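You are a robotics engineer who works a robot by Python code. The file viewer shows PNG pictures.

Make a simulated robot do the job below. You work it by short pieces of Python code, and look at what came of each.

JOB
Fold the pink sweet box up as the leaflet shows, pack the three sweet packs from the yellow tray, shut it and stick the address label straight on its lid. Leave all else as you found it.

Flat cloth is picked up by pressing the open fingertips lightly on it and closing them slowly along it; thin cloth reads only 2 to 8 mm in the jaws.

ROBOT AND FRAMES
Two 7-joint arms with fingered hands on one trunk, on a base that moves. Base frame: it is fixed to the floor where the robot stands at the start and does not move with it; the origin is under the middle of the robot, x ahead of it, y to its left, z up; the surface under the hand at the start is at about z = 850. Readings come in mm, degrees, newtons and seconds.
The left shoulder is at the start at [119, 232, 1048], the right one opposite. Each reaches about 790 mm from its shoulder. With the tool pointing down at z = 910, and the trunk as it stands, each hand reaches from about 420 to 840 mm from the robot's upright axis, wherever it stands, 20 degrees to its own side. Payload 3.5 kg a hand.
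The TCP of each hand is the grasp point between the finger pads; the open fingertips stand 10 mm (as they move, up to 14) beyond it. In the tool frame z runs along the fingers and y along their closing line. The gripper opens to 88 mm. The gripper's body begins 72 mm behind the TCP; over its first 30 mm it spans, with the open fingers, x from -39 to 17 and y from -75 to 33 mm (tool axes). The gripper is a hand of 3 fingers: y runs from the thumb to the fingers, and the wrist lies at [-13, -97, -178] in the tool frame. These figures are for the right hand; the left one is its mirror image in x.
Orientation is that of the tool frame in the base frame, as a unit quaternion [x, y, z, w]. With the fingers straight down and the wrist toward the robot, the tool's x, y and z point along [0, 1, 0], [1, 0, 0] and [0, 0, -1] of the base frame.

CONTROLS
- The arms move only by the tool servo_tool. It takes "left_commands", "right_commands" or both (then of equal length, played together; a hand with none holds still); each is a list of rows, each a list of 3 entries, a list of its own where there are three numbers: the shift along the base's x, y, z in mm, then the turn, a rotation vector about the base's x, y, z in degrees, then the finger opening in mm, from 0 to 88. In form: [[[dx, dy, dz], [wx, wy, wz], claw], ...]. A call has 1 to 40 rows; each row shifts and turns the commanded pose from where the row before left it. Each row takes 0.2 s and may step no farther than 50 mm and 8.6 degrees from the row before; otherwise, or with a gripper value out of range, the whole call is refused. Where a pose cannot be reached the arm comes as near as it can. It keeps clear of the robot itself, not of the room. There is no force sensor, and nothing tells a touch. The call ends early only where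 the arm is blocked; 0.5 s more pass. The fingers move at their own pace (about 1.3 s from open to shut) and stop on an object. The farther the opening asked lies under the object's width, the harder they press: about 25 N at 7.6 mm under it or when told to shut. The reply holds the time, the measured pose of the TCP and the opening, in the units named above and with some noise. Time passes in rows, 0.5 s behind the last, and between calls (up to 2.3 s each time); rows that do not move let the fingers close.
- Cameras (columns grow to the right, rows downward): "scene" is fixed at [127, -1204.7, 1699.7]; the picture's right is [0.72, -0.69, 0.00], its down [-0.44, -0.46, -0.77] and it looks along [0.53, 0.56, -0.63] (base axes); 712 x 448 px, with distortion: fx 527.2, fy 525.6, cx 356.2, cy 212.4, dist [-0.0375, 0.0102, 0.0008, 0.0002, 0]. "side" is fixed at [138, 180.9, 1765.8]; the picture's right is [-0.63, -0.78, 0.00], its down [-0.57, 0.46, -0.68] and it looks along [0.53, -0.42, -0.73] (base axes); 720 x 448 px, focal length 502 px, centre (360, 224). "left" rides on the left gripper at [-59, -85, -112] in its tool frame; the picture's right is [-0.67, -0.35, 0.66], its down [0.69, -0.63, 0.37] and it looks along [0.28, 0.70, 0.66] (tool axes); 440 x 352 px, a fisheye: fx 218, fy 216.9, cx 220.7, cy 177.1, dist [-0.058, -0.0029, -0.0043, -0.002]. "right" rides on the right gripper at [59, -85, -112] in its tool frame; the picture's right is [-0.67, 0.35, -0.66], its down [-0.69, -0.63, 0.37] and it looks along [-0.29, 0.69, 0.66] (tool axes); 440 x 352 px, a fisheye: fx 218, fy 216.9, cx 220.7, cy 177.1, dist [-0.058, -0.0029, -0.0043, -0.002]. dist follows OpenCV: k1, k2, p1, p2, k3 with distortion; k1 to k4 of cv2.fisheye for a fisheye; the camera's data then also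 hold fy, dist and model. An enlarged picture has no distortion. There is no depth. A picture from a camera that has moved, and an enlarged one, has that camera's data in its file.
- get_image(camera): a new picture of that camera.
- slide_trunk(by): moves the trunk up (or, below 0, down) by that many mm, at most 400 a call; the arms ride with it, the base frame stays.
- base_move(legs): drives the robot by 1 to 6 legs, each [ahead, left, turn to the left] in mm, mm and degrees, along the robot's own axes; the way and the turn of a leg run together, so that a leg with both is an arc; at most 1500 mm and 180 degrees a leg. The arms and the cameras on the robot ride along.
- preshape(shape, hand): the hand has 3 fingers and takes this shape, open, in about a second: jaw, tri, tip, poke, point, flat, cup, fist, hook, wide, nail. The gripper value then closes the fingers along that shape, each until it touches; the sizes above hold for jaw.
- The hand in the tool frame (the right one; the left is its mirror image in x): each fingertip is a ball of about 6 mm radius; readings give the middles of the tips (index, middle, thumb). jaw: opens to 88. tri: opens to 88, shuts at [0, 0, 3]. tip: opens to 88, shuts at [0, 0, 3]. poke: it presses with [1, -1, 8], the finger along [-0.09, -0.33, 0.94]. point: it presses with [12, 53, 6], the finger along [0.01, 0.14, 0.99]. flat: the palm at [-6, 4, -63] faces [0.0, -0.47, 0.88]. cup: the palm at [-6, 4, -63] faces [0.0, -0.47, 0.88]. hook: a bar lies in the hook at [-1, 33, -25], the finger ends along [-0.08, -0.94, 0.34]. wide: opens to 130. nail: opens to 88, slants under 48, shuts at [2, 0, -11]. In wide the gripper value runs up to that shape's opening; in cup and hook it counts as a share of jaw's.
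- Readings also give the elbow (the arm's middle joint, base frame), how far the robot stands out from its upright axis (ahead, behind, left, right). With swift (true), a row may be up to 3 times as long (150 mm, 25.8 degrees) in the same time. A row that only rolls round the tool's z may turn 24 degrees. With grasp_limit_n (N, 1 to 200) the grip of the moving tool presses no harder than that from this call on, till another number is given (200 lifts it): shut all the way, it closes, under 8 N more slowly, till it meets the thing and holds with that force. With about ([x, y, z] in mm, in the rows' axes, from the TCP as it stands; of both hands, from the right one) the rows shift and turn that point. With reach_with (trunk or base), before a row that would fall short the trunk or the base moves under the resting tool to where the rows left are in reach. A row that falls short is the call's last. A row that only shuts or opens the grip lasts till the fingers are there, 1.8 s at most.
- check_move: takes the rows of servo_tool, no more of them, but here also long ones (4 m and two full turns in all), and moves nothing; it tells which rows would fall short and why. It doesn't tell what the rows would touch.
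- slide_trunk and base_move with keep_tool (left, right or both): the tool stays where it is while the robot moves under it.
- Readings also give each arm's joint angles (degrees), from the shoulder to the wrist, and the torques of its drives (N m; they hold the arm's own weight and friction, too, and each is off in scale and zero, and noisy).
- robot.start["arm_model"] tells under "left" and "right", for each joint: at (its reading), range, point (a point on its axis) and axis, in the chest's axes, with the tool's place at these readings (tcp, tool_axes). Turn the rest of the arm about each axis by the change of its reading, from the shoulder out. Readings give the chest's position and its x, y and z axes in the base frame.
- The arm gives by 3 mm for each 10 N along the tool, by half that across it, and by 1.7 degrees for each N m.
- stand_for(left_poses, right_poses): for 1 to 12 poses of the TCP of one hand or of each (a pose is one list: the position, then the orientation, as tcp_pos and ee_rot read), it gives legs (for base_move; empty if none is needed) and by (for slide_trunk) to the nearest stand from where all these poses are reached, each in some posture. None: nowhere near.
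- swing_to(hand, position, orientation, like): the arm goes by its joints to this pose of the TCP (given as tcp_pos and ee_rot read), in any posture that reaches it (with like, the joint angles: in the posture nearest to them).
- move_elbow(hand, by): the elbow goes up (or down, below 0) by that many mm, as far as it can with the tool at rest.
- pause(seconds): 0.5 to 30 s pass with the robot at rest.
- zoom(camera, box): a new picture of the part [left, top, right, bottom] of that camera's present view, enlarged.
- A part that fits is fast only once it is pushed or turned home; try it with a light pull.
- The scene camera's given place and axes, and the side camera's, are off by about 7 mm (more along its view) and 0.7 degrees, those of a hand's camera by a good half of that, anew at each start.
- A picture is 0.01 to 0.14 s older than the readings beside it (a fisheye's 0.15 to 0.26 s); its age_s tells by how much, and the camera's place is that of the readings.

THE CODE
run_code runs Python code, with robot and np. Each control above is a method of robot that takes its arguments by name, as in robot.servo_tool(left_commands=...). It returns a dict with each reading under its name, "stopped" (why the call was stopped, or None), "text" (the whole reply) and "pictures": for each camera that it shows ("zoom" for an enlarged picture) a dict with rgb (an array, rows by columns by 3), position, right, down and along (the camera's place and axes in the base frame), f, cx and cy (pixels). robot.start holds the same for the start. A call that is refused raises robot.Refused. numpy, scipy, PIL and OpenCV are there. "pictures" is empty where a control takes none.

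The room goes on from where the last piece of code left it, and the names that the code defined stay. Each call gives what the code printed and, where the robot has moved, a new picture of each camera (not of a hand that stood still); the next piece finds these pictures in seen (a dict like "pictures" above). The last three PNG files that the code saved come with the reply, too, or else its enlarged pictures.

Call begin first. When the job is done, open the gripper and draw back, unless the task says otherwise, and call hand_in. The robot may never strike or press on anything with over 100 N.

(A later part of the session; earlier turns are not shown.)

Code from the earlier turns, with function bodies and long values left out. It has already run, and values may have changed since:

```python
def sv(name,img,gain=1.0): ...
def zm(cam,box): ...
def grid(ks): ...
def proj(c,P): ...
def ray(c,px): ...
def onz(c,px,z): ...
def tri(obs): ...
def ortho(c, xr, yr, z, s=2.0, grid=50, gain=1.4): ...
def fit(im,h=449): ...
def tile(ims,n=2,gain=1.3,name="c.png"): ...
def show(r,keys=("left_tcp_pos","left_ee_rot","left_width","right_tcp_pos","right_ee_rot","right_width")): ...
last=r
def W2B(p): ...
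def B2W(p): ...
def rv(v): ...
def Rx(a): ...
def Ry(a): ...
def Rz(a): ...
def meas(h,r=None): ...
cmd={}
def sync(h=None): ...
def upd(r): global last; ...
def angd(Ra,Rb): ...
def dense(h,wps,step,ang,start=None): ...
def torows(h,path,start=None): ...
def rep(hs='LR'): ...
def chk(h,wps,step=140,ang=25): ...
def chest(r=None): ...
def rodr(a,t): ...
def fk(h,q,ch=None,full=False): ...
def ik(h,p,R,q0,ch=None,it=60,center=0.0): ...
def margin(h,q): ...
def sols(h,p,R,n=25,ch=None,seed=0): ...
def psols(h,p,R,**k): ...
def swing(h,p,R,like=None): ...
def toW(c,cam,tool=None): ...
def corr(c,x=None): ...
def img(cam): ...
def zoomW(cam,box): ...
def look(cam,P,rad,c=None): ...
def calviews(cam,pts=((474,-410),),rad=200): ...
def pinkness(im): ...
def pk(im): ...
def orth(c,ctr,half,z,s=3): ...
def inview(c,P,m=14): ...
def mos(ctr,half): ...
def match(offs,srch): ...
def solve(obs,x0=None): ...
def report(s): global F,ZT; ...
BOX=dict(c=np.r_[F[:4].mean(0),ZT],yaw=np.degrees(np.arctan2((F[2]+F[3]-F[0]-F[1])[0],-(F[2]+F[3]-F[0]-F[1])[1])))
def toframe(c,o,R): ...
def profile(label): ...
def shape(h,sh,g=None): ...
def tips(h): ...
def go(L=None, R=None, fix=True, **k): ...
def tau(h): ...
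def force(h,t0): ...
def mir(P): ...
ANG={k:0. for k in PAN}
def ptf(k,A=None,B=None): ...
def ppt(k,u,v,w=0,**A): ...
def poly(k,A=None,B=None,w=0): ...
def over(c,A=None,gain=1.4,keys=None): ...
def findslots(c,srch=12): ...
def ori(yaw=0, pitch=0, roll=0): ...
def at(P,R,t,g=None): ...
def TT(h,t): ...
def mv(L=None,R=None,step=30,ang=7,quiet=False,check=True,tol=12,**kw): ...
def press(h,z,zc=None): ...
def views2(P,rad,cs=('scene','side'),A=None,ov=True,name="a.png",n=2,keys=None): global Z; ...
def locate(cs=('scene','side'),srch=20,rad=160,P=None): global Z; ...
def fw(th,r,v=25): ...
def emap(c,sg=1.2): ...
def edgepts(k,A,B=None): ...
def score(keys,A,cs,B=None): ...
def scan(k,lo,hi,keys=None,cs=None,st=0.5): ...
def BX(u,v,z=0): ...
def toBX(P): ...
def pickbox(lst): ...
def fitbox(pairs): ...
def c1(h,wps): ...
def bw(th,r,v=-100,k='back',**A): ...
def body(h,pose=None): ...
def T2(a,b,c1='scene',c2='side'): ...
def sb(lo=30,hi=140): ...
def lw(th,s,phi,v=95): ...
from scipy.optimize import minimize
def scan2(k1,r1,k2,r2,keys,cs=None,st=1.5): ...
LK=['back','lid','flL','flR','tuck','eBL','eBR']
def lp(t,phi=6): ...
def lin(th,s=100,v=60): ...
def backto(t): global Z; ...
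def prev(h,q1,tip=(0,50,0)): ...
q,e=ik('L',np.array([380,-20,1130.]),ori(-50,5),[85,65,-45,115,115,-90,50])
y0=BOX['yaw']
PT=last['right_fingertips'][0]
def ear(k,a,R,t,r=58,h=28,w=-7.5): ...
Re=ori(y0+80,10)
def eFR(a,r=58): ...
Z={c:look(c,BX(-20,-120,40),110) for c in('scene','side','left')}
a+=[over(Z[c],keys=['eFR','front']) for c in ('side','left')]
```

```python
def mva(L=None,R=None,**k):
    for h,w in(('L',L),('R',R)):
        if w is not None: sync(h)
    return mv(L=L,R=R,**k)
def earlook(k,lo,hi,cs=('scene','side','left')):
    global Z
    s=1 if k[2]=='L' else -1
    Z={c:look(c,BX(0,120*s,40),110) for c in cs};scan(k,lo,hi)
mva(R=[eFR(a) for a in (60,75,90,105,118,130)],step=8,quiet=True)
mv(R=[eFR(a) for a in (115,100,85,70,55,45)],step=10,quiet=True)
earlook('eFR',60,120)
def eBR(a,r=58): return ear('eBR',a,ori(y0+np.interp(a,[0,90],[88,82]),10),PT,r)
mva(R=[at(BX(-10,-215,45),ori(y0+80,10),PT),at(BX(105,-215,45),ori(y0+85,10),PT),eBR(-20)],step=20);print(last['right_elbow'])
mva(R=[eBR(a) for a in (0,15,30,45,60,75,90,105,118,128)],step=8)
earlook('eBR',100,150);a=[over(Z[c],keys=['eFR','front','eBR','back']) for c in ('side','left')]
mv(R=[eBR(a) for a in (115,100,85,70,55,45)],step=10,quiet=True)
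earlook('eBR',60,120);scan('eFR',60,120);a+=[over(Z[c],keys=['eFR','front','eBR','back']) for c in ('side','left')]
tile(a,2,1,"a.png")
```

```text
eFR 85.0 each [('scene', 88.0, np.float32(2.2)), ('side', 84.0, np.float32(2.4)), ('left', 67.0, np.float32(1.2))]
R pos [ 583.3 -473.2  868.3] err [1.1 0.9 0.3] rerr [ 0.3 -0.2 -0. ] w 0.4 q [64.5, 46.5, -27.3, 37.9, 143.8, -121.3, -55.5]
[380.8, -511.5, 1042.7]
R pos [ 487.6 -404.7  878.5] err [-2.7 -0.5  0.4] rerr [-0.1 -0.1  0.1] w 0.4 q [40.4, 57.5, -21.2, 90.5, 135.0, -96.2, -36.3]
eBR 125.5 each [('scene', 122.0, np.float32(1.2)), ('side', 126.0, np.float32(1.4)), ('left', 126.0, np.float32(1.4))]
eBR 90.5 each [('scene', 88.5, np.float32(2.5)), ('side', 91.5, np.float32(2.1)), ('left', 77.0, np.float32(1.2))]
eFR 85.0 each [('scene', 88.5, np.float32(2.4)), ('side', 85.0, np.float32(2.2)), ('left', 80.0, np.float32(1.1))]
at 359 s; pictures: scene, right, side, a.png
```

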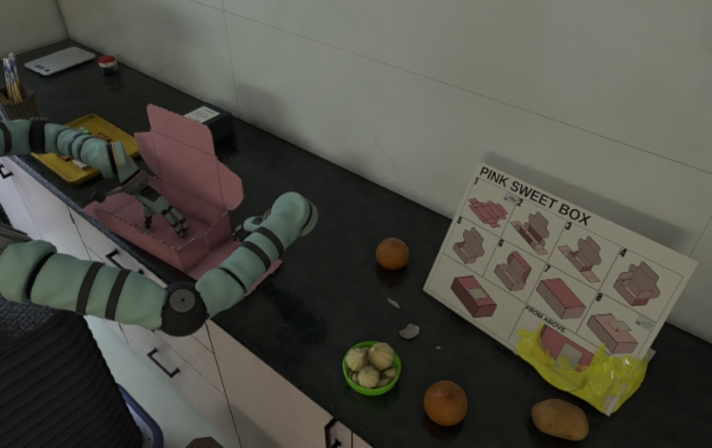

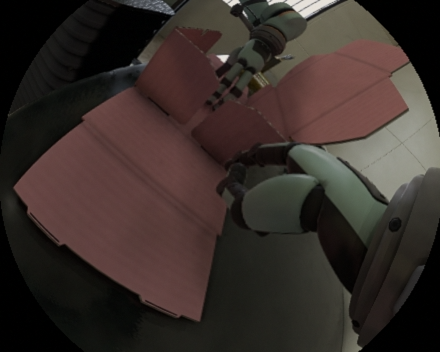

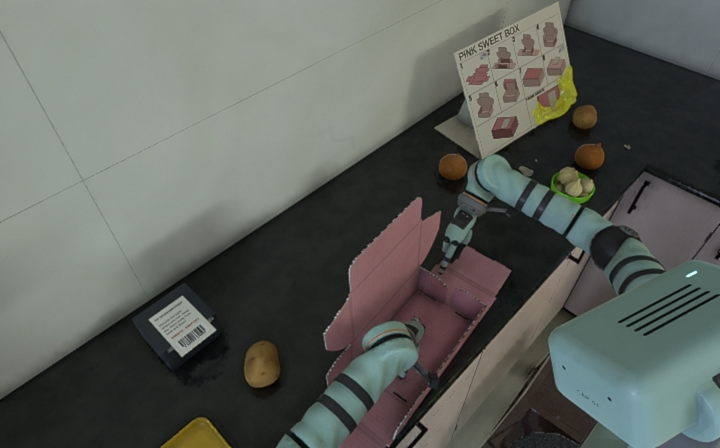

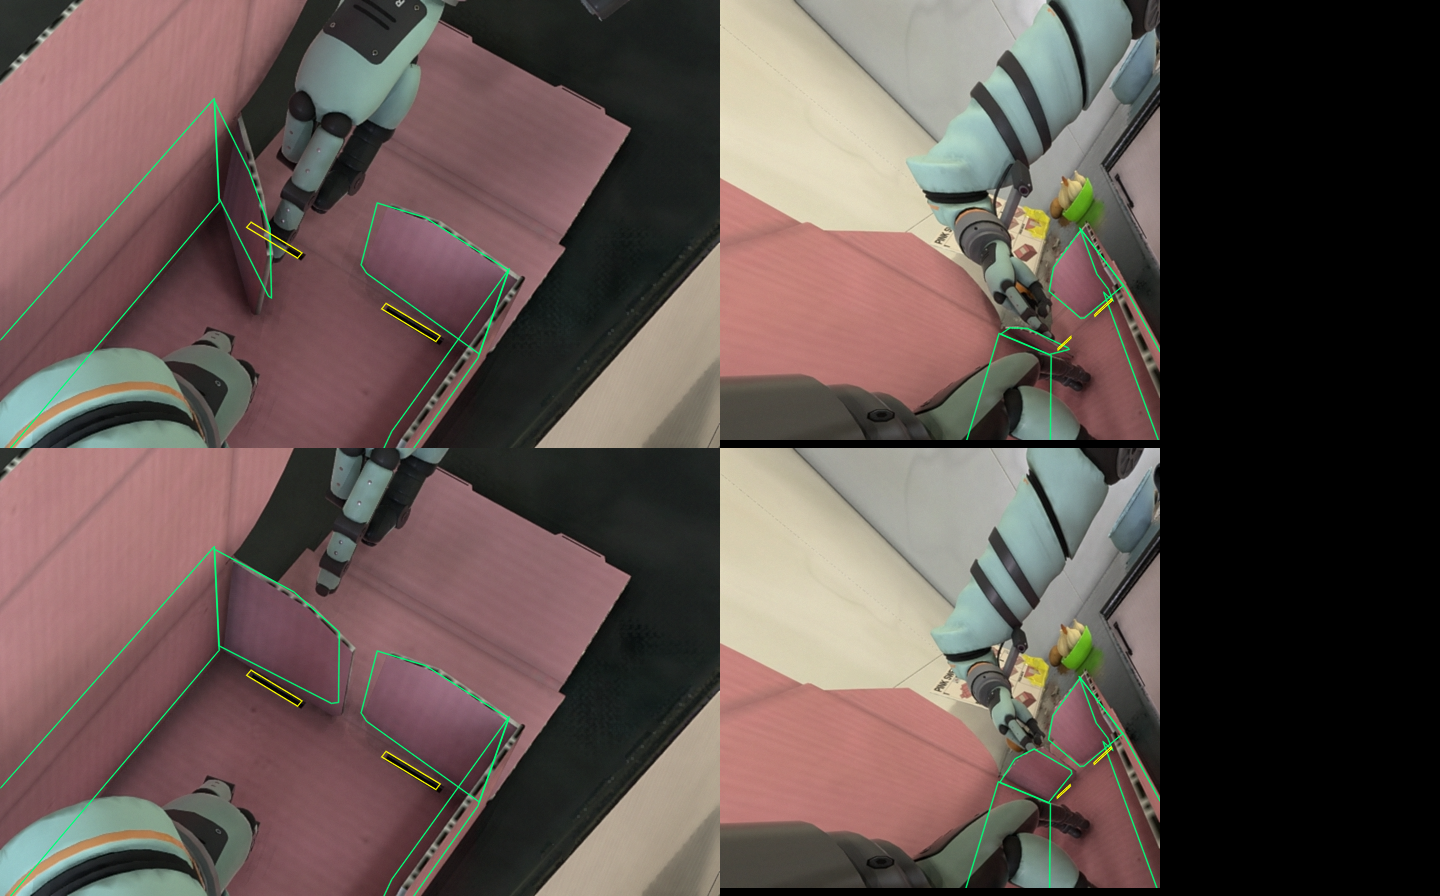

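```python
scan2('front',(78,95),'eFR',(75,100),['front','eFR'],[Z['scene'],Z['side']]);scan2('back',(80,100),'eBR',(75,100),['eBR','lid','flR'],[Z['scene'],Z['side']])
mva(R=[(cmd['R'][0]+[0,-30,30],None),(BX(-20,-260,140),ori(y0+70))],quiet=True)
mv(L=[(cmd['L'][0]+[0,0,40],None),(BX(-10,35,120),None),(BX(-30,260,130),ori(y0-70))],quiet=True)
shape('L','point');shape('R','jaw',88)
locate(('scene','side'),srch=8,rad=200,P=BX(20,0,80));y0=BOX['yaw']
scan2('front',(78,95),'eFR',(75,100),['front','eFR','eFL']);scan2('back',(80,100),'eBR',(75,100),LK)
go(R=[(BX(-8,-15,130),ori(y0+75)),(BX(-8,-10,20),None)])
press('R',856.5);print(body('R'),last['right_elbow'])
PTL=last['left_fingertips'][0]
def eFL(a,r=58): return ear('eFL',a,ori(y0-np.interp(a,[0,90],[75,88]),10),PTL,r)
def eBL(a,r=58): return ear('eBL',a,ori(y0-np.interp(a,[0,90],[88,82]),10),PTL,r)
c1('L',[at(BX(-105,190,110),ori(y0-75,10),PTL)]+[eFL(a) for a in (-18,20,50,80,110,130)])
tile([over(Z[c]) for c in Z],2,1,"a.png")
```

```text
front 84.3 eFR 86.6 score 18.9
back 90.9 eBR 90.8 score 9.6
L point 0.2 [[-11.2, 52.9, 0.4], [8.1, -6.0, -49.1], [-15.8, 25.7, -22.8]]
R jaw 86.4 [[4.8, 49.8, 1.6], [-8.4, 50.9, 2.3], [-0.7, -50.1, 0.5]]
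[((39, 111.3), [465.8, -154.5]), ((39, 111.3), [465.8, -154.9]), ((-39, 111.3), [387.4, -164.6]), ((39, -111.3), [493.1, -377.1]), ((-39, -111.3), [414.3, -386.6])]
BOX [ 440.2 -270.6] 6.95 res 0.9 5
front 85.1 eFR 86.4 score 28.7
back 88.2 eBR 91.5 score 18.9
R pos [ 433.8 -280.2  874.3] err [ 0.3  1.3 -0.7] rerr [-0.1 -0.2 -0.2] w 86.4 q [46.7, 54.6, -36.5, 115.9, 106.8, -82.5, -1.9]
R press [ 431.4 -281.3  862. ] [860.9 860.3 861. ] F [2.  2.  5.9]
{'cam': ([-96.0, -84.0, 122.0], 25), 'flange': ([-10.0, -66.0, 123.0], 44), 'wrist': ([-21.0, -107.0, 179.0], 48)} [311.8, -566.9, 989.8]
L left hand would fall short: row 1, 2 (row 1: joint 4 at its end (1 is at the shoulder); short by 7.0 mm and 1.0 degrees; another posture of the arm reaches the last pose; with reach_with the robot looks for a place from which the rows are in reach)
at 374 s; pictures: scene, right, left, side, a.png
```

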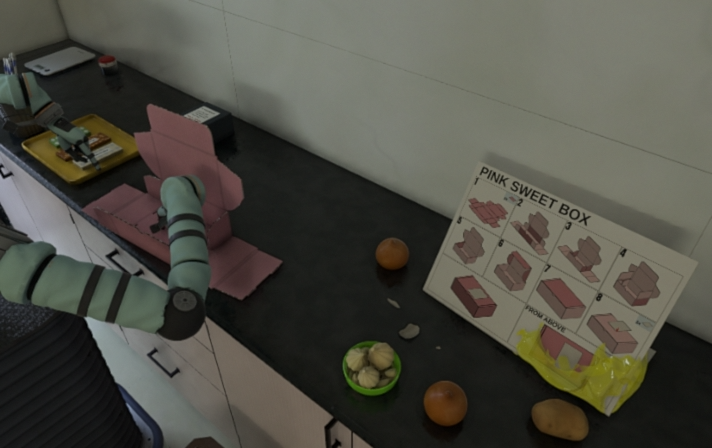

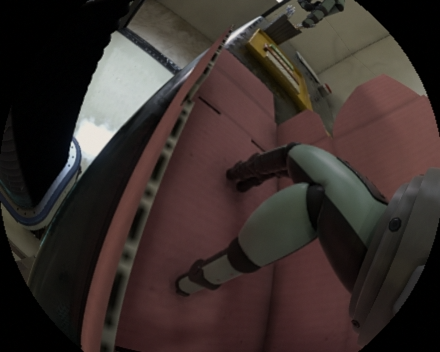

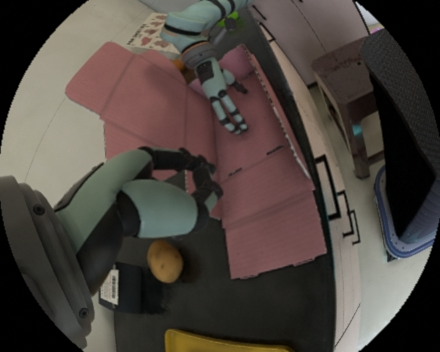

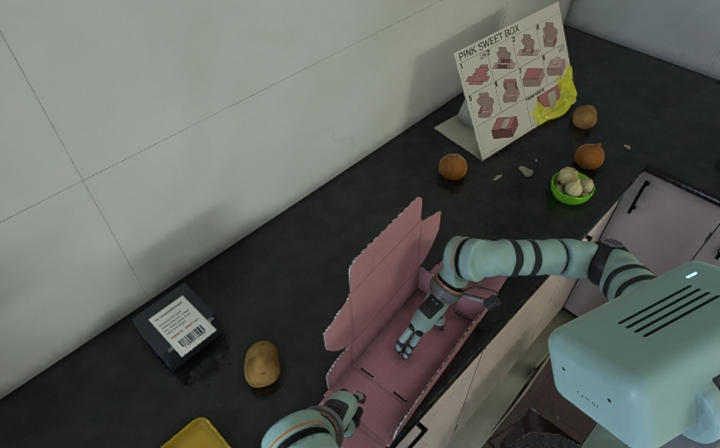

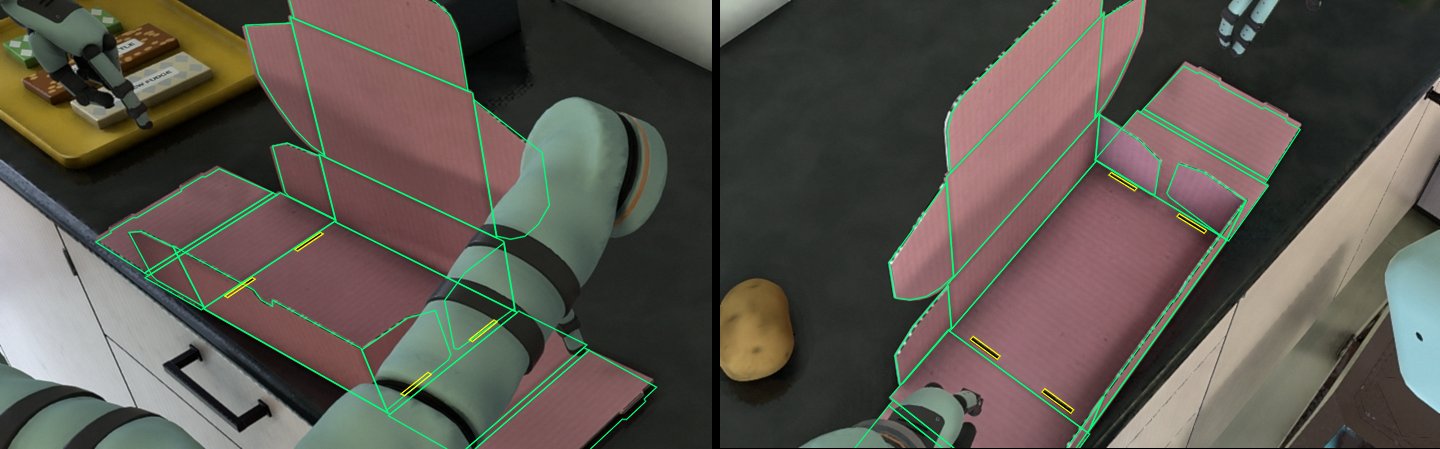

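```python
mva(R=[(BX(-8,-10,22),ori(y0+75))],quiet=True)
upd(robot.base_move(legs=[[-60,0,0]],keep_tool='both'));rep();sync();print(chest()[0])
go(R=[(BX(-8,-10,20),ori(y0+75))]);press('R',856.5)
go(L=[at(BX(-105,200,110),ori(y0-75,10),PTL),eFL(-18)]);print(last['left_elbow'])
mva(L=[eFL(a) for a in (0,15,30,45,60,75,90,105,118,131)],step=8)
mv(L=[eFL(a) for a in (115,100,85,70,55,45)],step=10,quiet=True)
earlook('eFL',60,120,('scene','side','right'))
tile([over(Z[c],keys=['eFL','front','eBL','back']) for c in Z],2,1,"a.png")
```

```text
L pos [378.8 -18.3 985.5] err [ 0.7 -1.7  0.5] rerr [ 0.1  0.  -0.3] w 0.2 q [66.1, 70.6, -43.3, 124.3, 109.9, -75.2, 25.4]
R pos [ 434.6 -281.3  870.7] err [ 1.1  0.2 -6.3] rerr [-0.7  0.2  0.3] w 86.1 q [53.4, 48.6, -37.6, 99.4, 110.9, -86.1, -10.1]
[ -36.82029109 -153.98950017 1129.8       ]
R pos [ 434.1 -280.2  875.4] err [0.6 1.3 0.4] rerr [ 0.1 -0.4 -0.3] w 86.1 q [52.8, 49.1, -37.0, 100.9, 110.0, -85.1, -9.5]
R press [ 432.4 -280.6  861.8] [861.1 860.2 860.4] F [-0.9 -2.1 11.1]
L pos [310.8 -63.  871.6] err [0.6 0.7 1.2] rerr [-0.3 -0.1  0.2] w 0.2 q [40.9, 62.9, -45.3, 135.4, 76.5, -57.3, 21.4]
[122.4, 339.2, 1009.7]
L pos [ 406.8 -138.2  875.1] err [ 1.3  0.5 -1.7] rerr [0.2 0.1 0.2] w 80.7 q [59.9, 44.7, -51.8, 105.4, 98.4, -62.1, -3.4]
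eFL 86.5 each [('scene', 86.5, np.float32(3.8)), ('side', 84.5, np.float32(3.1)), ('right', 84.0, np.float32(1.7))]
at 392 s; pictures: scene, right, left, side, a.png
```

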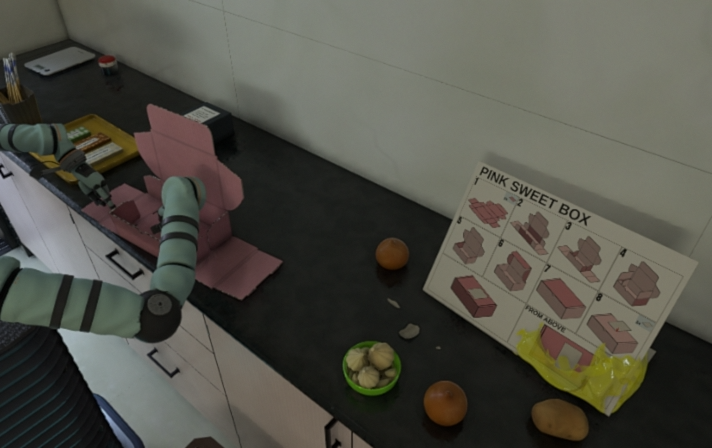

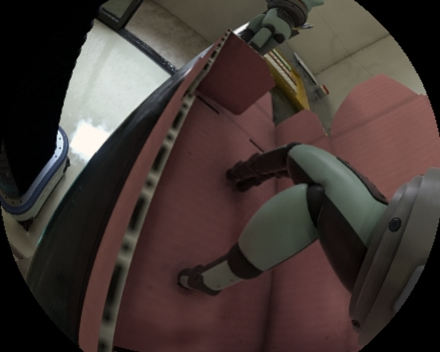

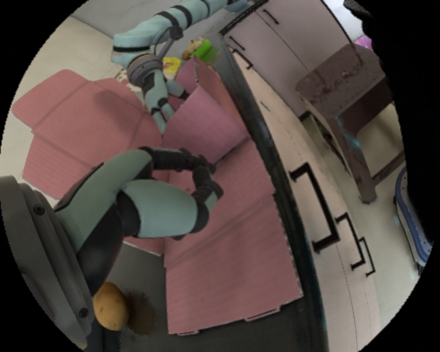

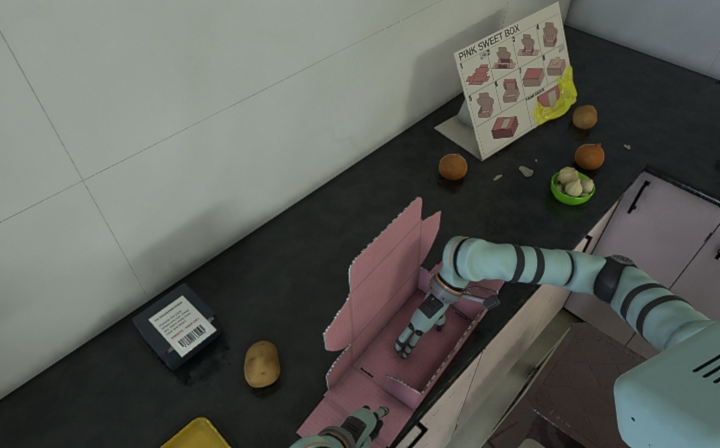

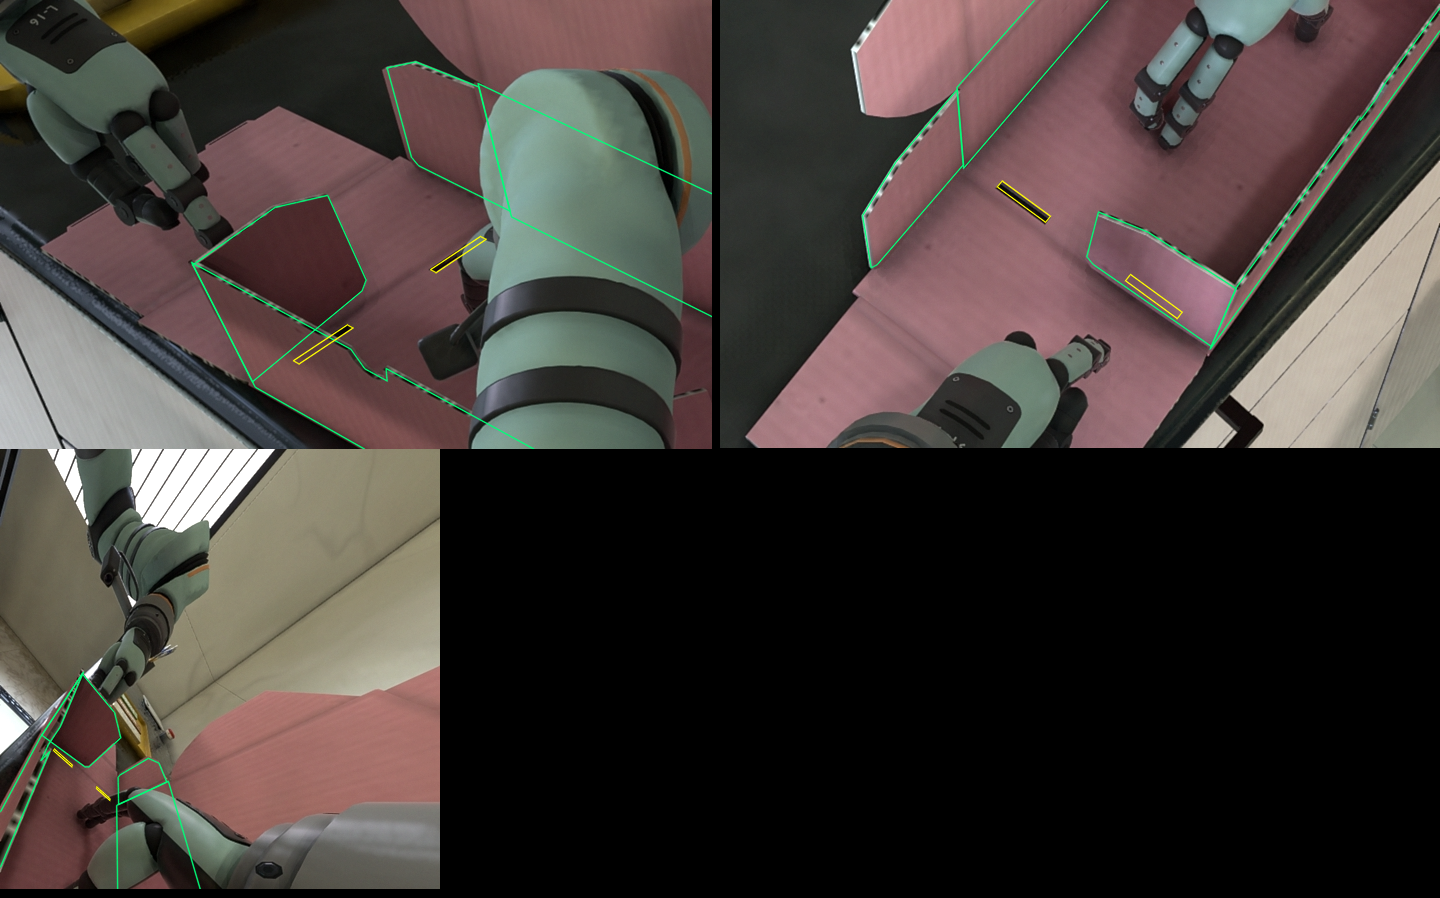

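```python
mva(L=[at(BX(-10,215,45),ori(y0-80,10),PTL),at(BX(98,215,45),ori(y0-85,10),PTL),eBL(-18)],step=20);print(last['left_elbow'])
mva(L=[eBL(a) for a in (0,15,30,45,60,75,90,105,118,128)],step=8)
mv(L=[eBL(a) for a in (115,100,85,70,55,45)],step=10,quiet=True)
mva(L=[at(BX(20,230,50),ori(y0-80,10),PTL),at(BX(0,300,140),ori(y0-80,10),PTL)],quiet=True)
locate(('scene','side'),srch=8,rad=200,P=BX(20,40,80))
scan2('front',(78,95),'eFL',(75,100),['front','eFR','eFL']);scan2('back',(80,100),'eBL',(75,100),LK)
tile([over(Z[c]) for c in Z],2,1,"a.png")
```

```text
L pos [522.3 -37.9 871.9] err [0.2 0.7 0. ] rerr [0.1 0.4 0.4] w 0.0 q [63.3, 44.3, -44.9, 74.0, 123.0, -74.3, -32.9]
[236.6, 256.0, 1025.9]
L pos [ 452.5 -130.5  874.8] err [ 0.8 -0.8  0.5] rerr [-0.  -0.1  0.1] w 80.8 q [61.6, 43.4, -51.2, 97.8, 97.9, -60.5, -4.2]
[((-39, -111.3), [414.7, -386.5])]
front 85.2 eFL 85.8 score 31.0
back 90.8 eBL 85.4 score 21.3
at 408 s; pictures: scene, left, side, a.png
```

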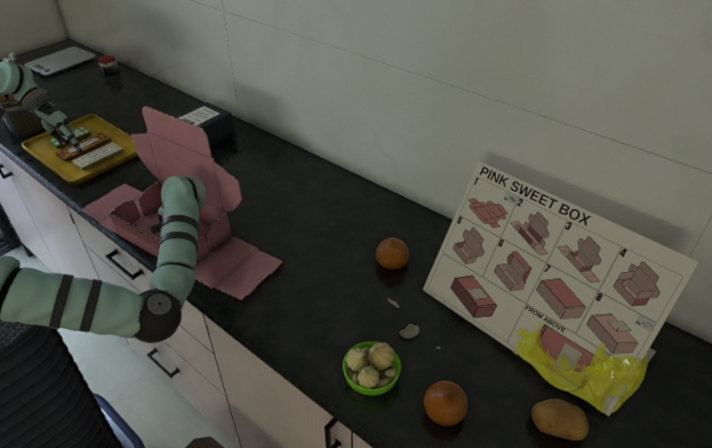

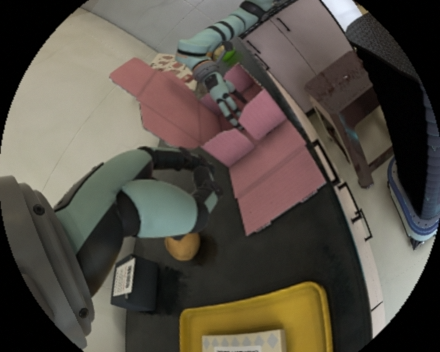

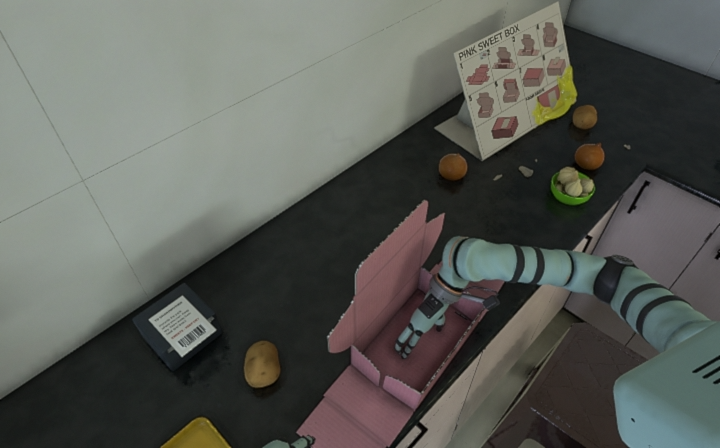

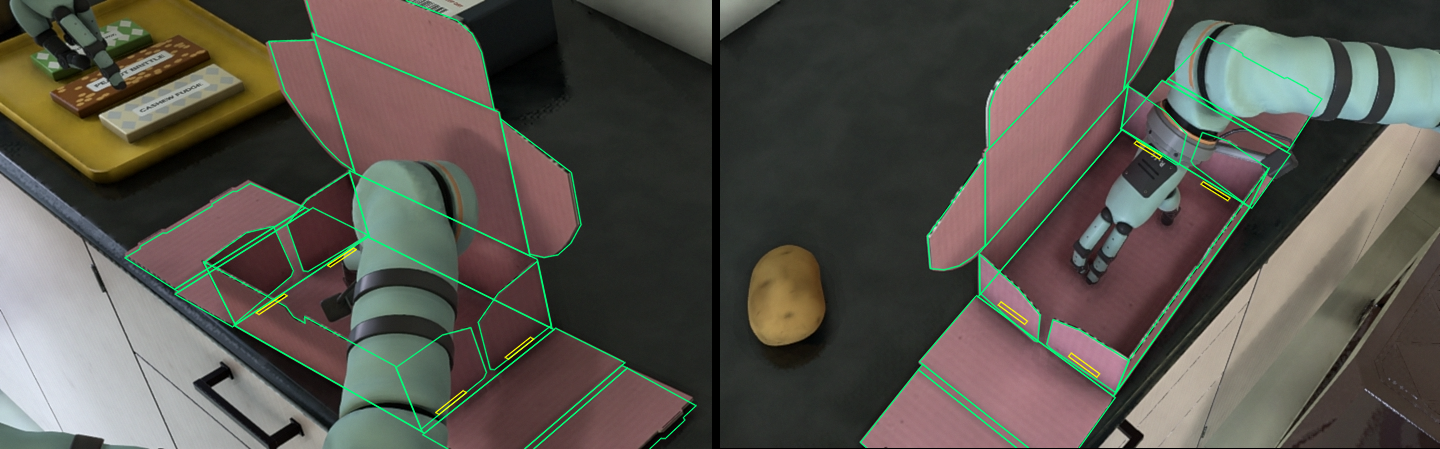

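```python
Rn=ori(y0-50,20)
def lin(th,s=110,v=75): return at(ppt('lid',152+s,v,7.5,back=th,lid=0),Rn,PTL)
go(L=[at(BX(-10,200,200),Rn,PTL),lin(100)])
mva(L=[lin(92),lin(85)],step=6,quiet=True);mv(L=[lin(100),at(BX(-10,230,200),Rn,PTL)],quiet=True)
mva(R=[(BX(-8,-10,25),ori(y0+75))],quiet=True)
go(R=[(BX(-8,-48,22),ori(y0+75),60)]);press('R',856.5)
shape('L','nail',40)
locate(('scene','side'),srch=8,rad=200,P=BX(20,40,80))
scan('back',80,100,LK)
NT=last['left_fingertips'][2]
Rn=ori(y0-90,4)
go(L=[at(BX(0,295,100),Rn,NT),at(BX(0,295,25),Rn,NT)])
views2(BX(0,270,0),60,('scene','side','left'))
```

```text
L pos [ 437.3 -149.3 1020.1] err [1.2 0.5 0.5] rerr [ 0.  -0.2  0.5] w 80.8 q [73.8, 50.0, -50.2, 123.0, 67.6, -74.1, 67.4]
R pos [ 440.3 -317.5  876.8] err [ 2.2  1.7 -0.2] rerr [-0.5  0.1  0.1] w 61.3 q [51.7, 53.1, -35.3, 98.7, 115.4, -86.8, -14.6]
R press [ 439.8 -318.2  863.3] [860.3 860.7 860.7] F [ 1.4  0.3 11.6]
L nail 40.3 [[-1.6, 25.7, -10.1], [7.7, -3.0, -38.8], [0.9, -27.5, -11.4]]
[((39, 111.3), [466.4, -154.3]), ((-39, -111.3), [414.7, -386.2])]
BOX [ 440.5 -270.2] 6.75 res 0.8 2
back 86.0 each [('scene', 86.0, np.float32(2.0)), ('side', 85.5, np.float32(1.8))]
L pos [407.4  -6.1 869.7] err [-1.  -0.7 -0.8] rerr [-0.   0.2 -0.4] w 40.1 q [54.5, 62.4, -48.2, 106.8, 116.6, -67.1, -20.8]
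at 429 s; pictures: scene, right, left, side, a.png
```

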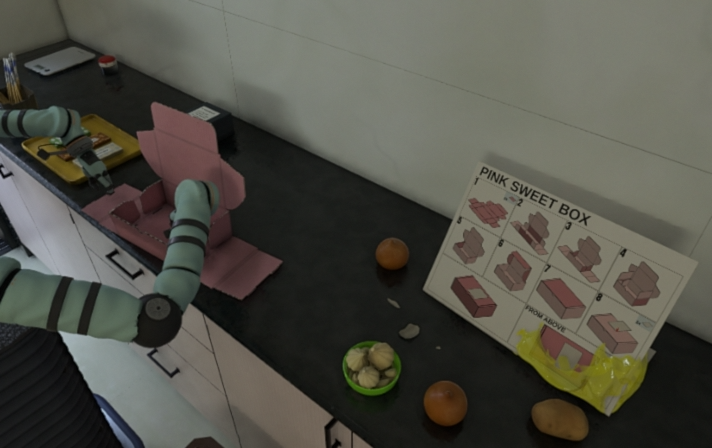

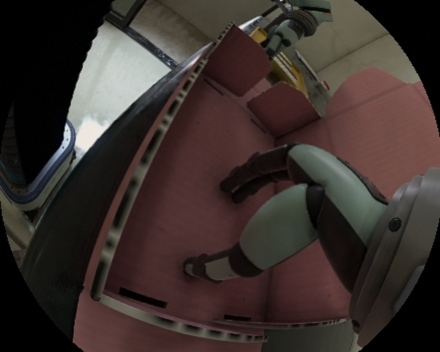

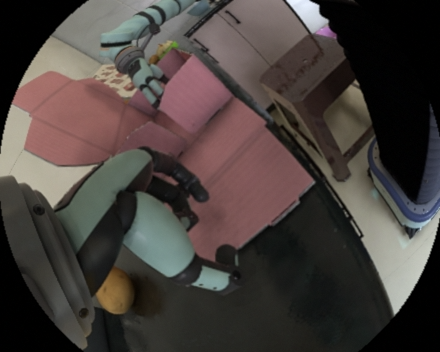

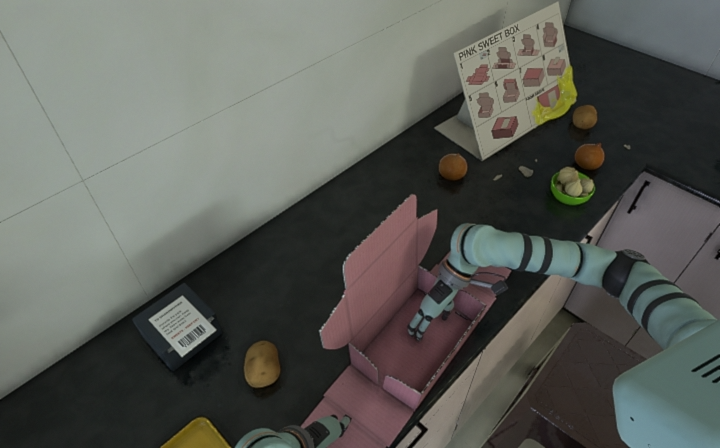

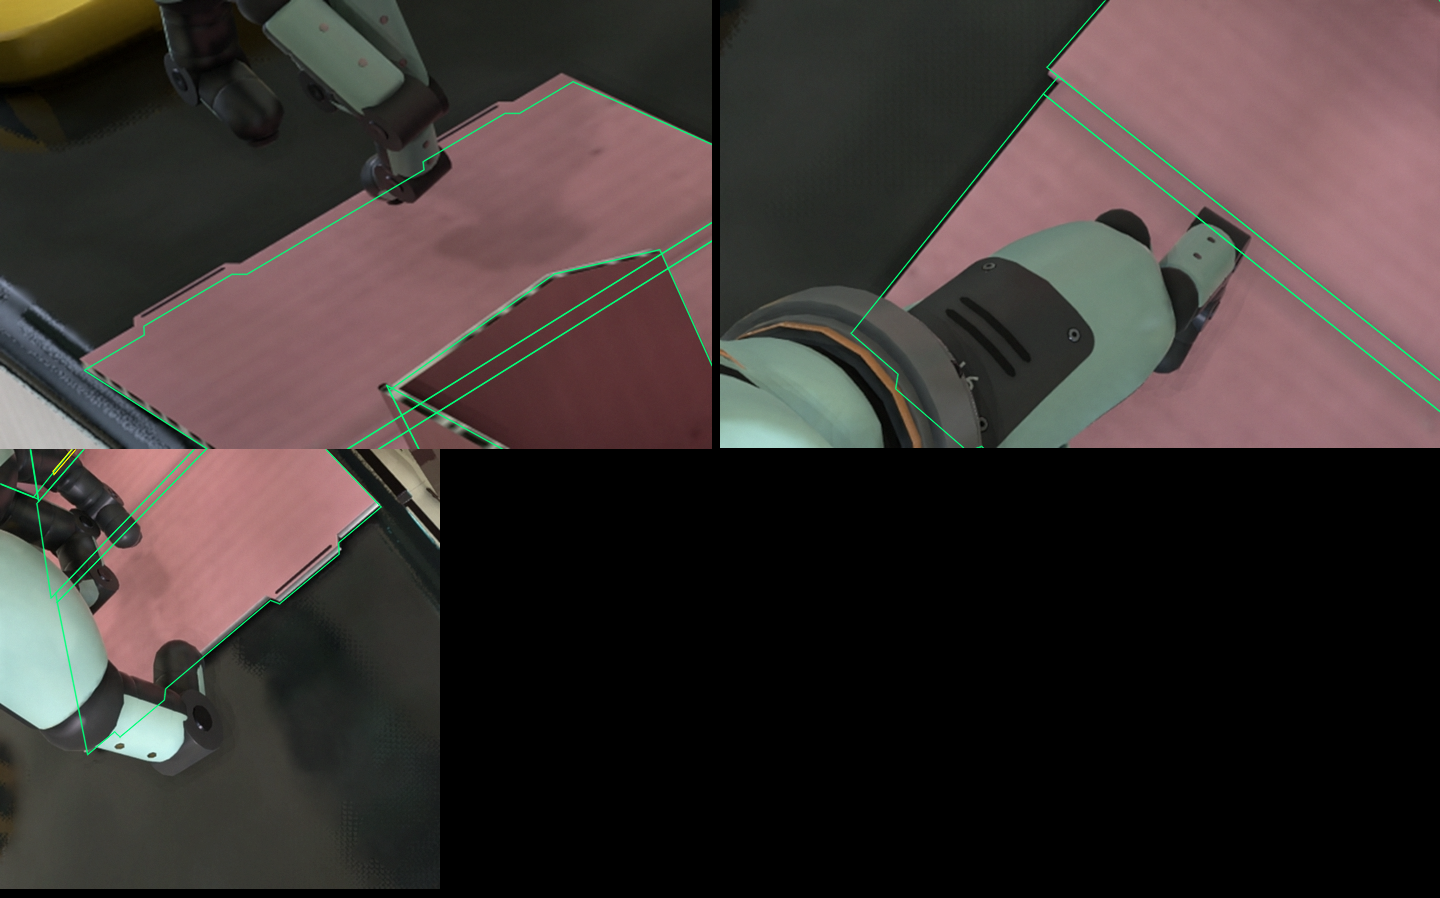

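```python
go(L=[at(BX(0,295,7),Rn,NT)])
t0=tau('L')
for z in (4.5,2.5,1,-0.5,-2):
    mv(L=[at(BX(0,295,z),Rn,NT)],quiet=True)
    print(z,toBX(tips('L'))[[0,2]].round(1).tolist(),last['left_fingertips'][2],force('L',t0).round(1))
    if toBX(tips('L'))[2,2]-z>1.6: break
zc=z
views2(BX(0,280,5),45,('scene','left'),ov=False)
```

```text
L pos [408.   -6.3 853.3] err [-0.4 -0.9  0.8] rerr [ 0.2 -0.1  0.1] w 40.1 q [52.8, 61.2, -48.7, 105.7, 114.3, -65.6, -22.2]
4.5 [[-0.6, 240.2, 8.0], [-0.1, 293.3, 5.2]] [0.9, -27.5, -11.4] [ 2.1 -0.7  0.2]
2.5 [[-0.7, 240.6, 6.0], [-0.3, 293.7, 3.4]] [0.9, -27.5, -11.4] [ 2.2 -0.4 -0.2]
1 [[-2.0, 238.6, 3.0], [-0.1, 292.5, 0.5]] [0.9, -27.5, -11.4] [2.5 0.7 3.5]
-0.5 [[-1.9, 238.7, 2.7], [0.0, 292.6, 0.2]] [0.9, -27.5, -11.4] [0.2 0.3 5.5]
-2 [[-2.2, 239.6, 3.9], [-1.4, 291.9, 1.9]] [-0.2, -25.9, -11.9] [-1.2  0.3 11.3]
at 433 s; pictures: scene, left, side, a.png
```

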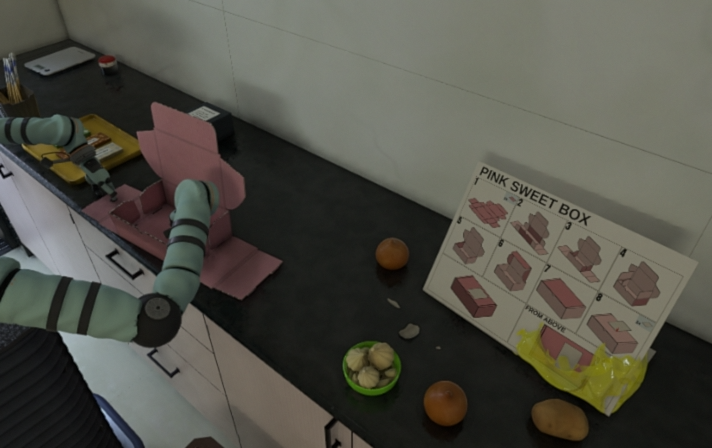

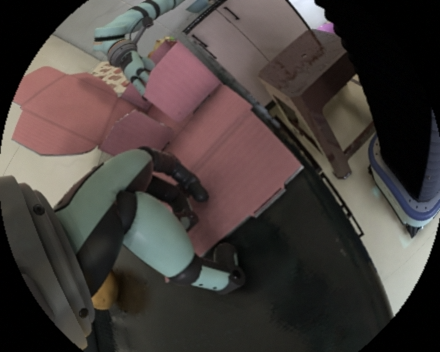

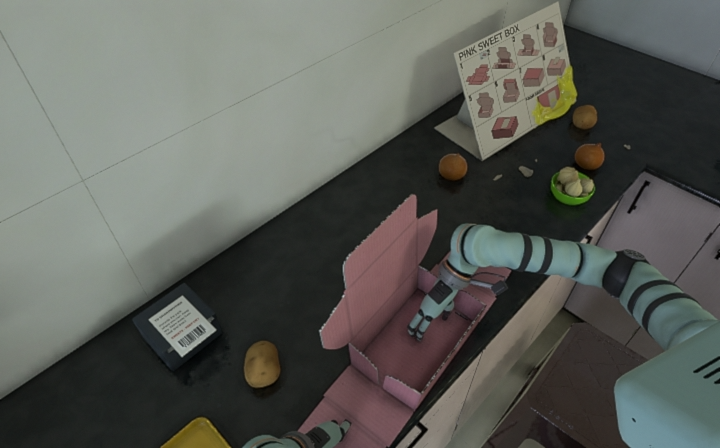

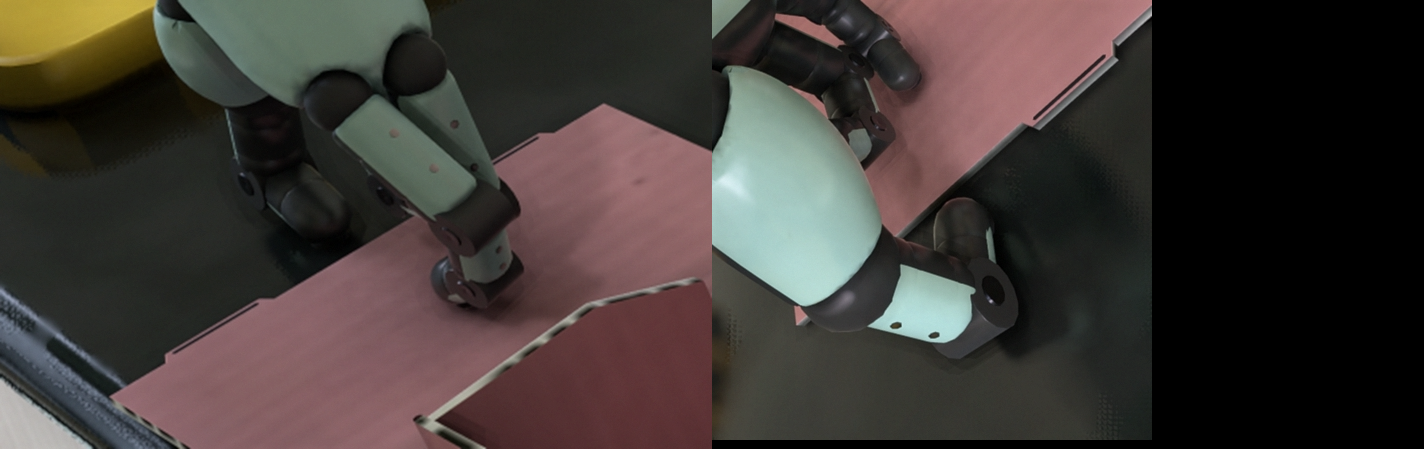

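```python
Rn=ori(y0-90,9)
mva(L=[at(BX(0,292,5),Rn,NT)],quiet=True)
mva(L=[at(BX(0,291,0.3),Rn,NT)],quiet=True)
print(toBX(tips('L'))[[0,2]].round(1).tolist())
mv(L=[at(BX(0,277,0.3),Rn,NT)],step=3,quiet=True)
print(toBX(tips('L'))[[0,2]].round(1).tolist(),last['left_fingertips'][2],force('L',t0).round(1))
a=[look(c,BX(0,275,5),45)['rgb'] for c in('scene','left')]
mv(L=[at(BX(0,273,20),Rn,NT)],step=3,quiet=True)
print(toBX(tips('L'))[[0,2]].round(1).tolist(),last['left_fingertips'][2],force('L',t0).round(1))
a+=[look(c,BX(0,275,15),45)['rgb'] for c in('scene','left')]
tile(a,2,1.5,"a.png")
```

```text
[[-2.4, 239.8, 7.6], [-1.5, 291.6, 0.6]]
[[-3.3, 228.5, 8.7], [-3.9, 283.0, 1.2]] [-1.1, -29.7, -11.0] [1.6 8.9 6.5]
[[-2.2, 223.9, 25.6], [-3.8, 275.2, 19.2]] [-2.1, -26.3, -11.6] [0.1 9.8 1.3]
at 438 s; pictures: scene, left, side, a.png
```

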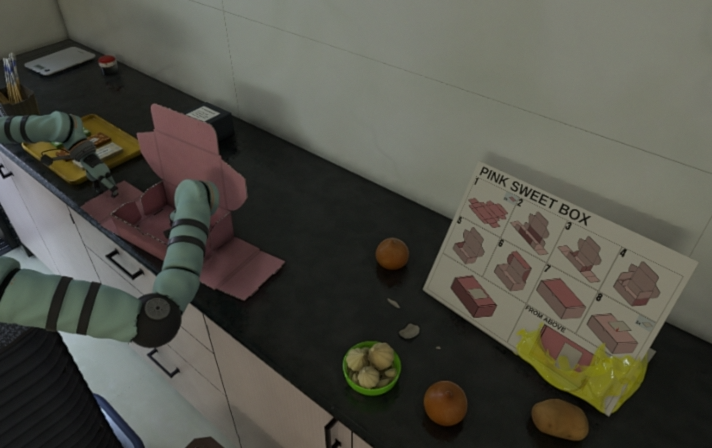

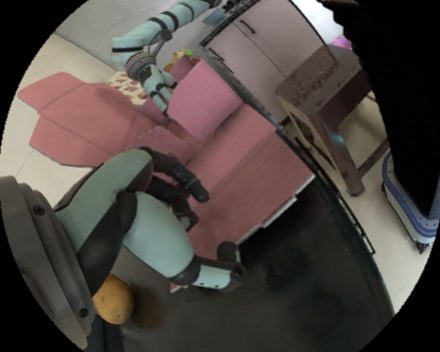

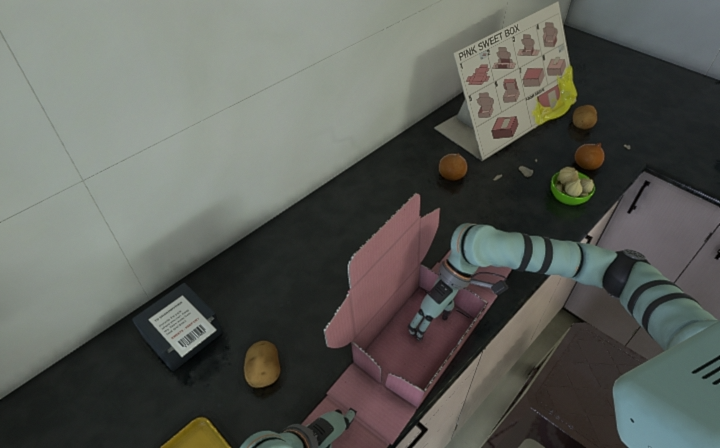

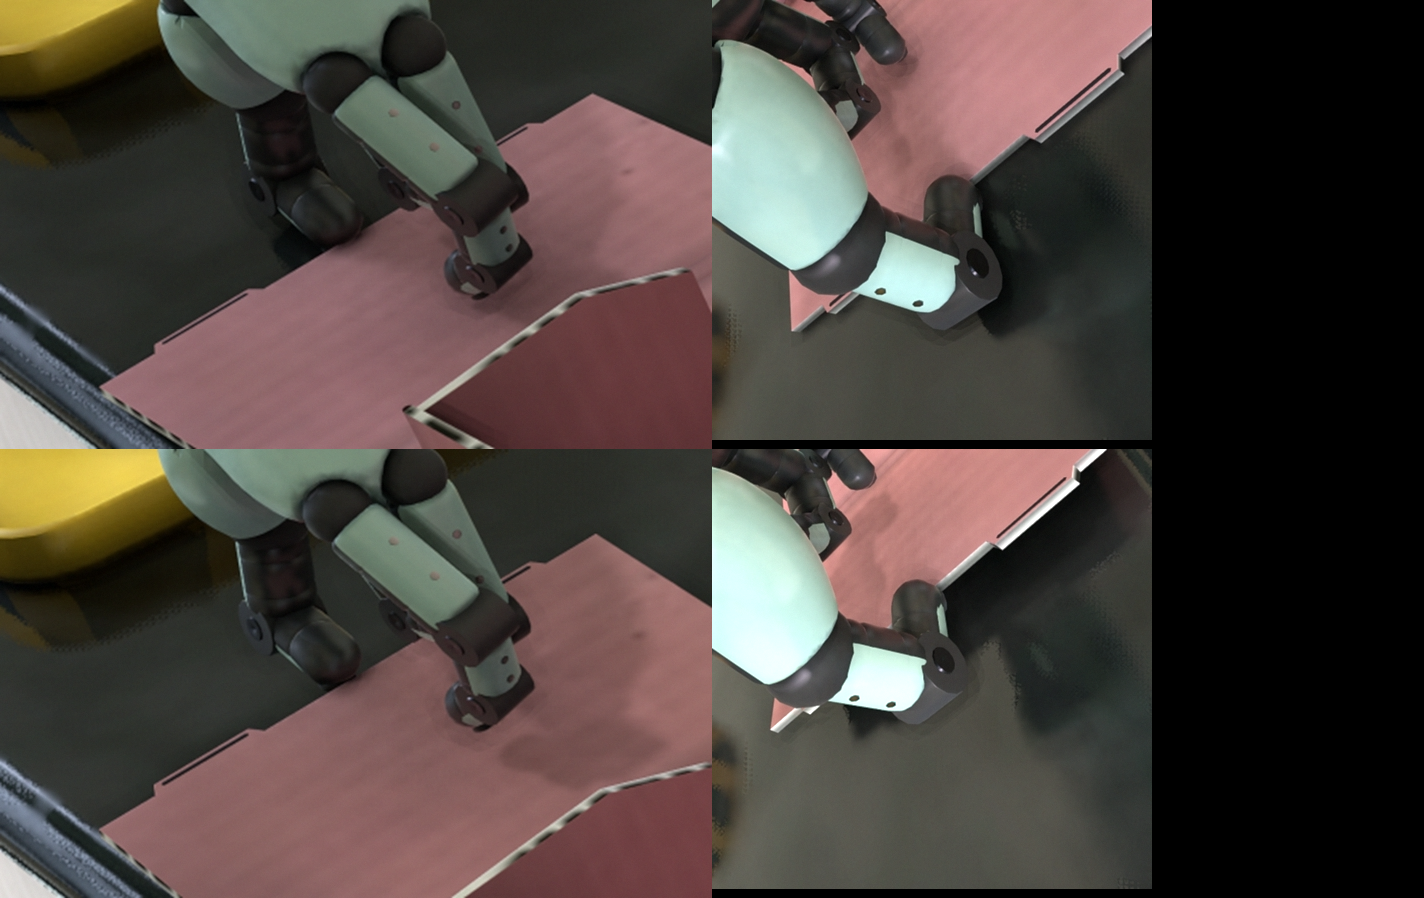

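```python
def fitpose(keys,cs=None,extra=()):
    cs=cs or list(Z.values())
    def f(x):
        B=dict(c=BOX['c']+[x[0],x[1],0],yaw=BOX['yaw']+x[2]/3)
        A={**ANG,**{k:ANG[k]+x[3+i] for i,k in enumerate(extra)}}
        return -score(keys,A,cs,B)
    n=3+len(extra);best=None
    for x0 in [np.zeros(n)]+[np.r_[a,b,np.zeros(n-2)] for a,b in((3,0),(-3,0),(0,3),(0,-3),(0,-6),(0,6))]:
        r=minimize(f,x0,method='Nelder-Mead',options=dict(xatol=0.15,fatol=0.02,initial_simplex=np.vstack([x0,x0+1.5*np.eye(n)]),maxfev=250))
        if best is None or r.fun<best.fun: best=r
    x=best.x;BOX['c']=BOX['c']+[x[0],x[1],0];BOX['yaw']+=x[2]/3
    for i,k in enumerate(extra): ANG[k]+=float(x[3+i])
    print("BOX",BOX['c'][:2].round(1),round(BOX['yaw'],2),{k:round(ANG[k],1) for k in extra},"score",round(-best.fun,1))
Z={c:look(c,BX(10,60,60),200) for c in('scene','side')}
fitpose(['front','eFL','eFR','eBL','eBR','lid','flL','flR','tuck','outR'],extra=('back','front'))
scan('outL',0,20,['outL','inL'])
print(toBX(tips('L')[2]),toBX(ppt('inL',0,279)))
tile([over(Z[c]) for c in Z],2,1,"a.png")
```

```text
BOX [ 440.2 -276.1] 7.59 {'back': 86.5, 'front': 85.4} score 23.1
outL 6.5 each [('scene', 6.5, np.float32(1.9)), ('side', 5.5, np.float32(1.4))]
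[  1.31616842 280.95499756  19.23967657] [2.13162821e-14 2.77961855e+02 1.67823190e+01]
at 438 s; pictures: a.png
```

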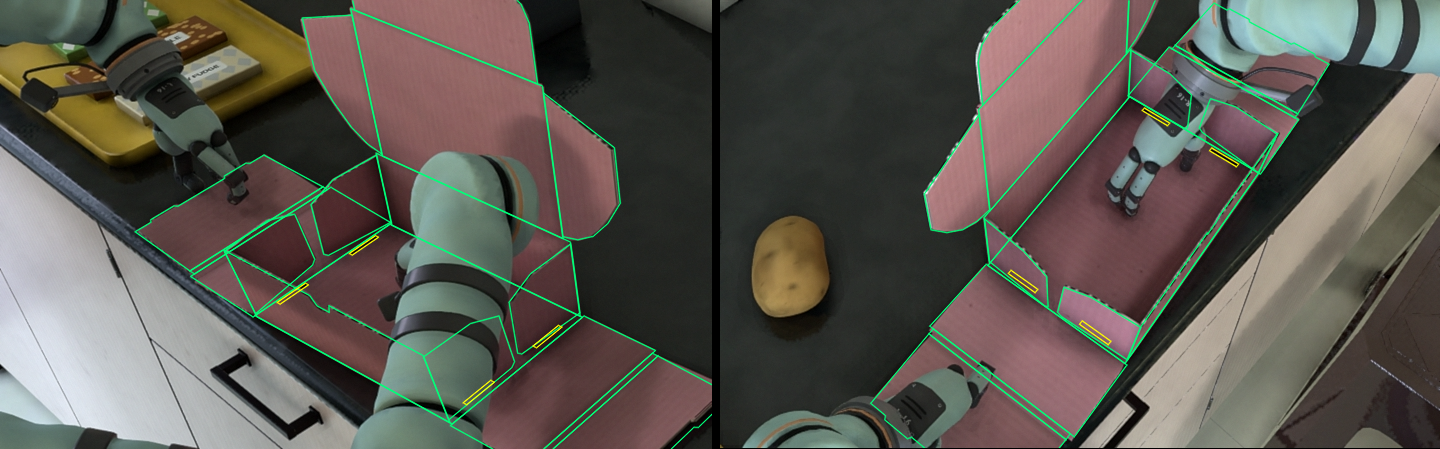

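```python
NT=last['left_fingertips'][2];y0=BOX['yaw']
def nl(th): 
    return at(ppt('inL',1,278,0,outL=th)+Rz(y0)@np.array([0,2.5,2.0]),Rn,NT)
mva(L=[nl(t) for t in np.arange(10,56,5)],step=6)
Z={c:look(c,BX(10,130,70),170) for c in('scene','side','right')}
scan2('outL',(0,70),'topL',(-10,40),['outL','inL'],st=2)
tile([over(Z[c]) for c in Z],2,1,"a.png")
```

```text
L pos [416.2 -97.  979.2] err [-2.5 -3.9 -0.4] rerr [-0.2  0.   0. ] w 40.6 q [71.0, 55.8, -48.9, 107.4, 118.7, -68.9, -4.2]
outL 4.1 topL -6.1 score 33.3
at 444 s; pictures: scene, left, side, a.png
```

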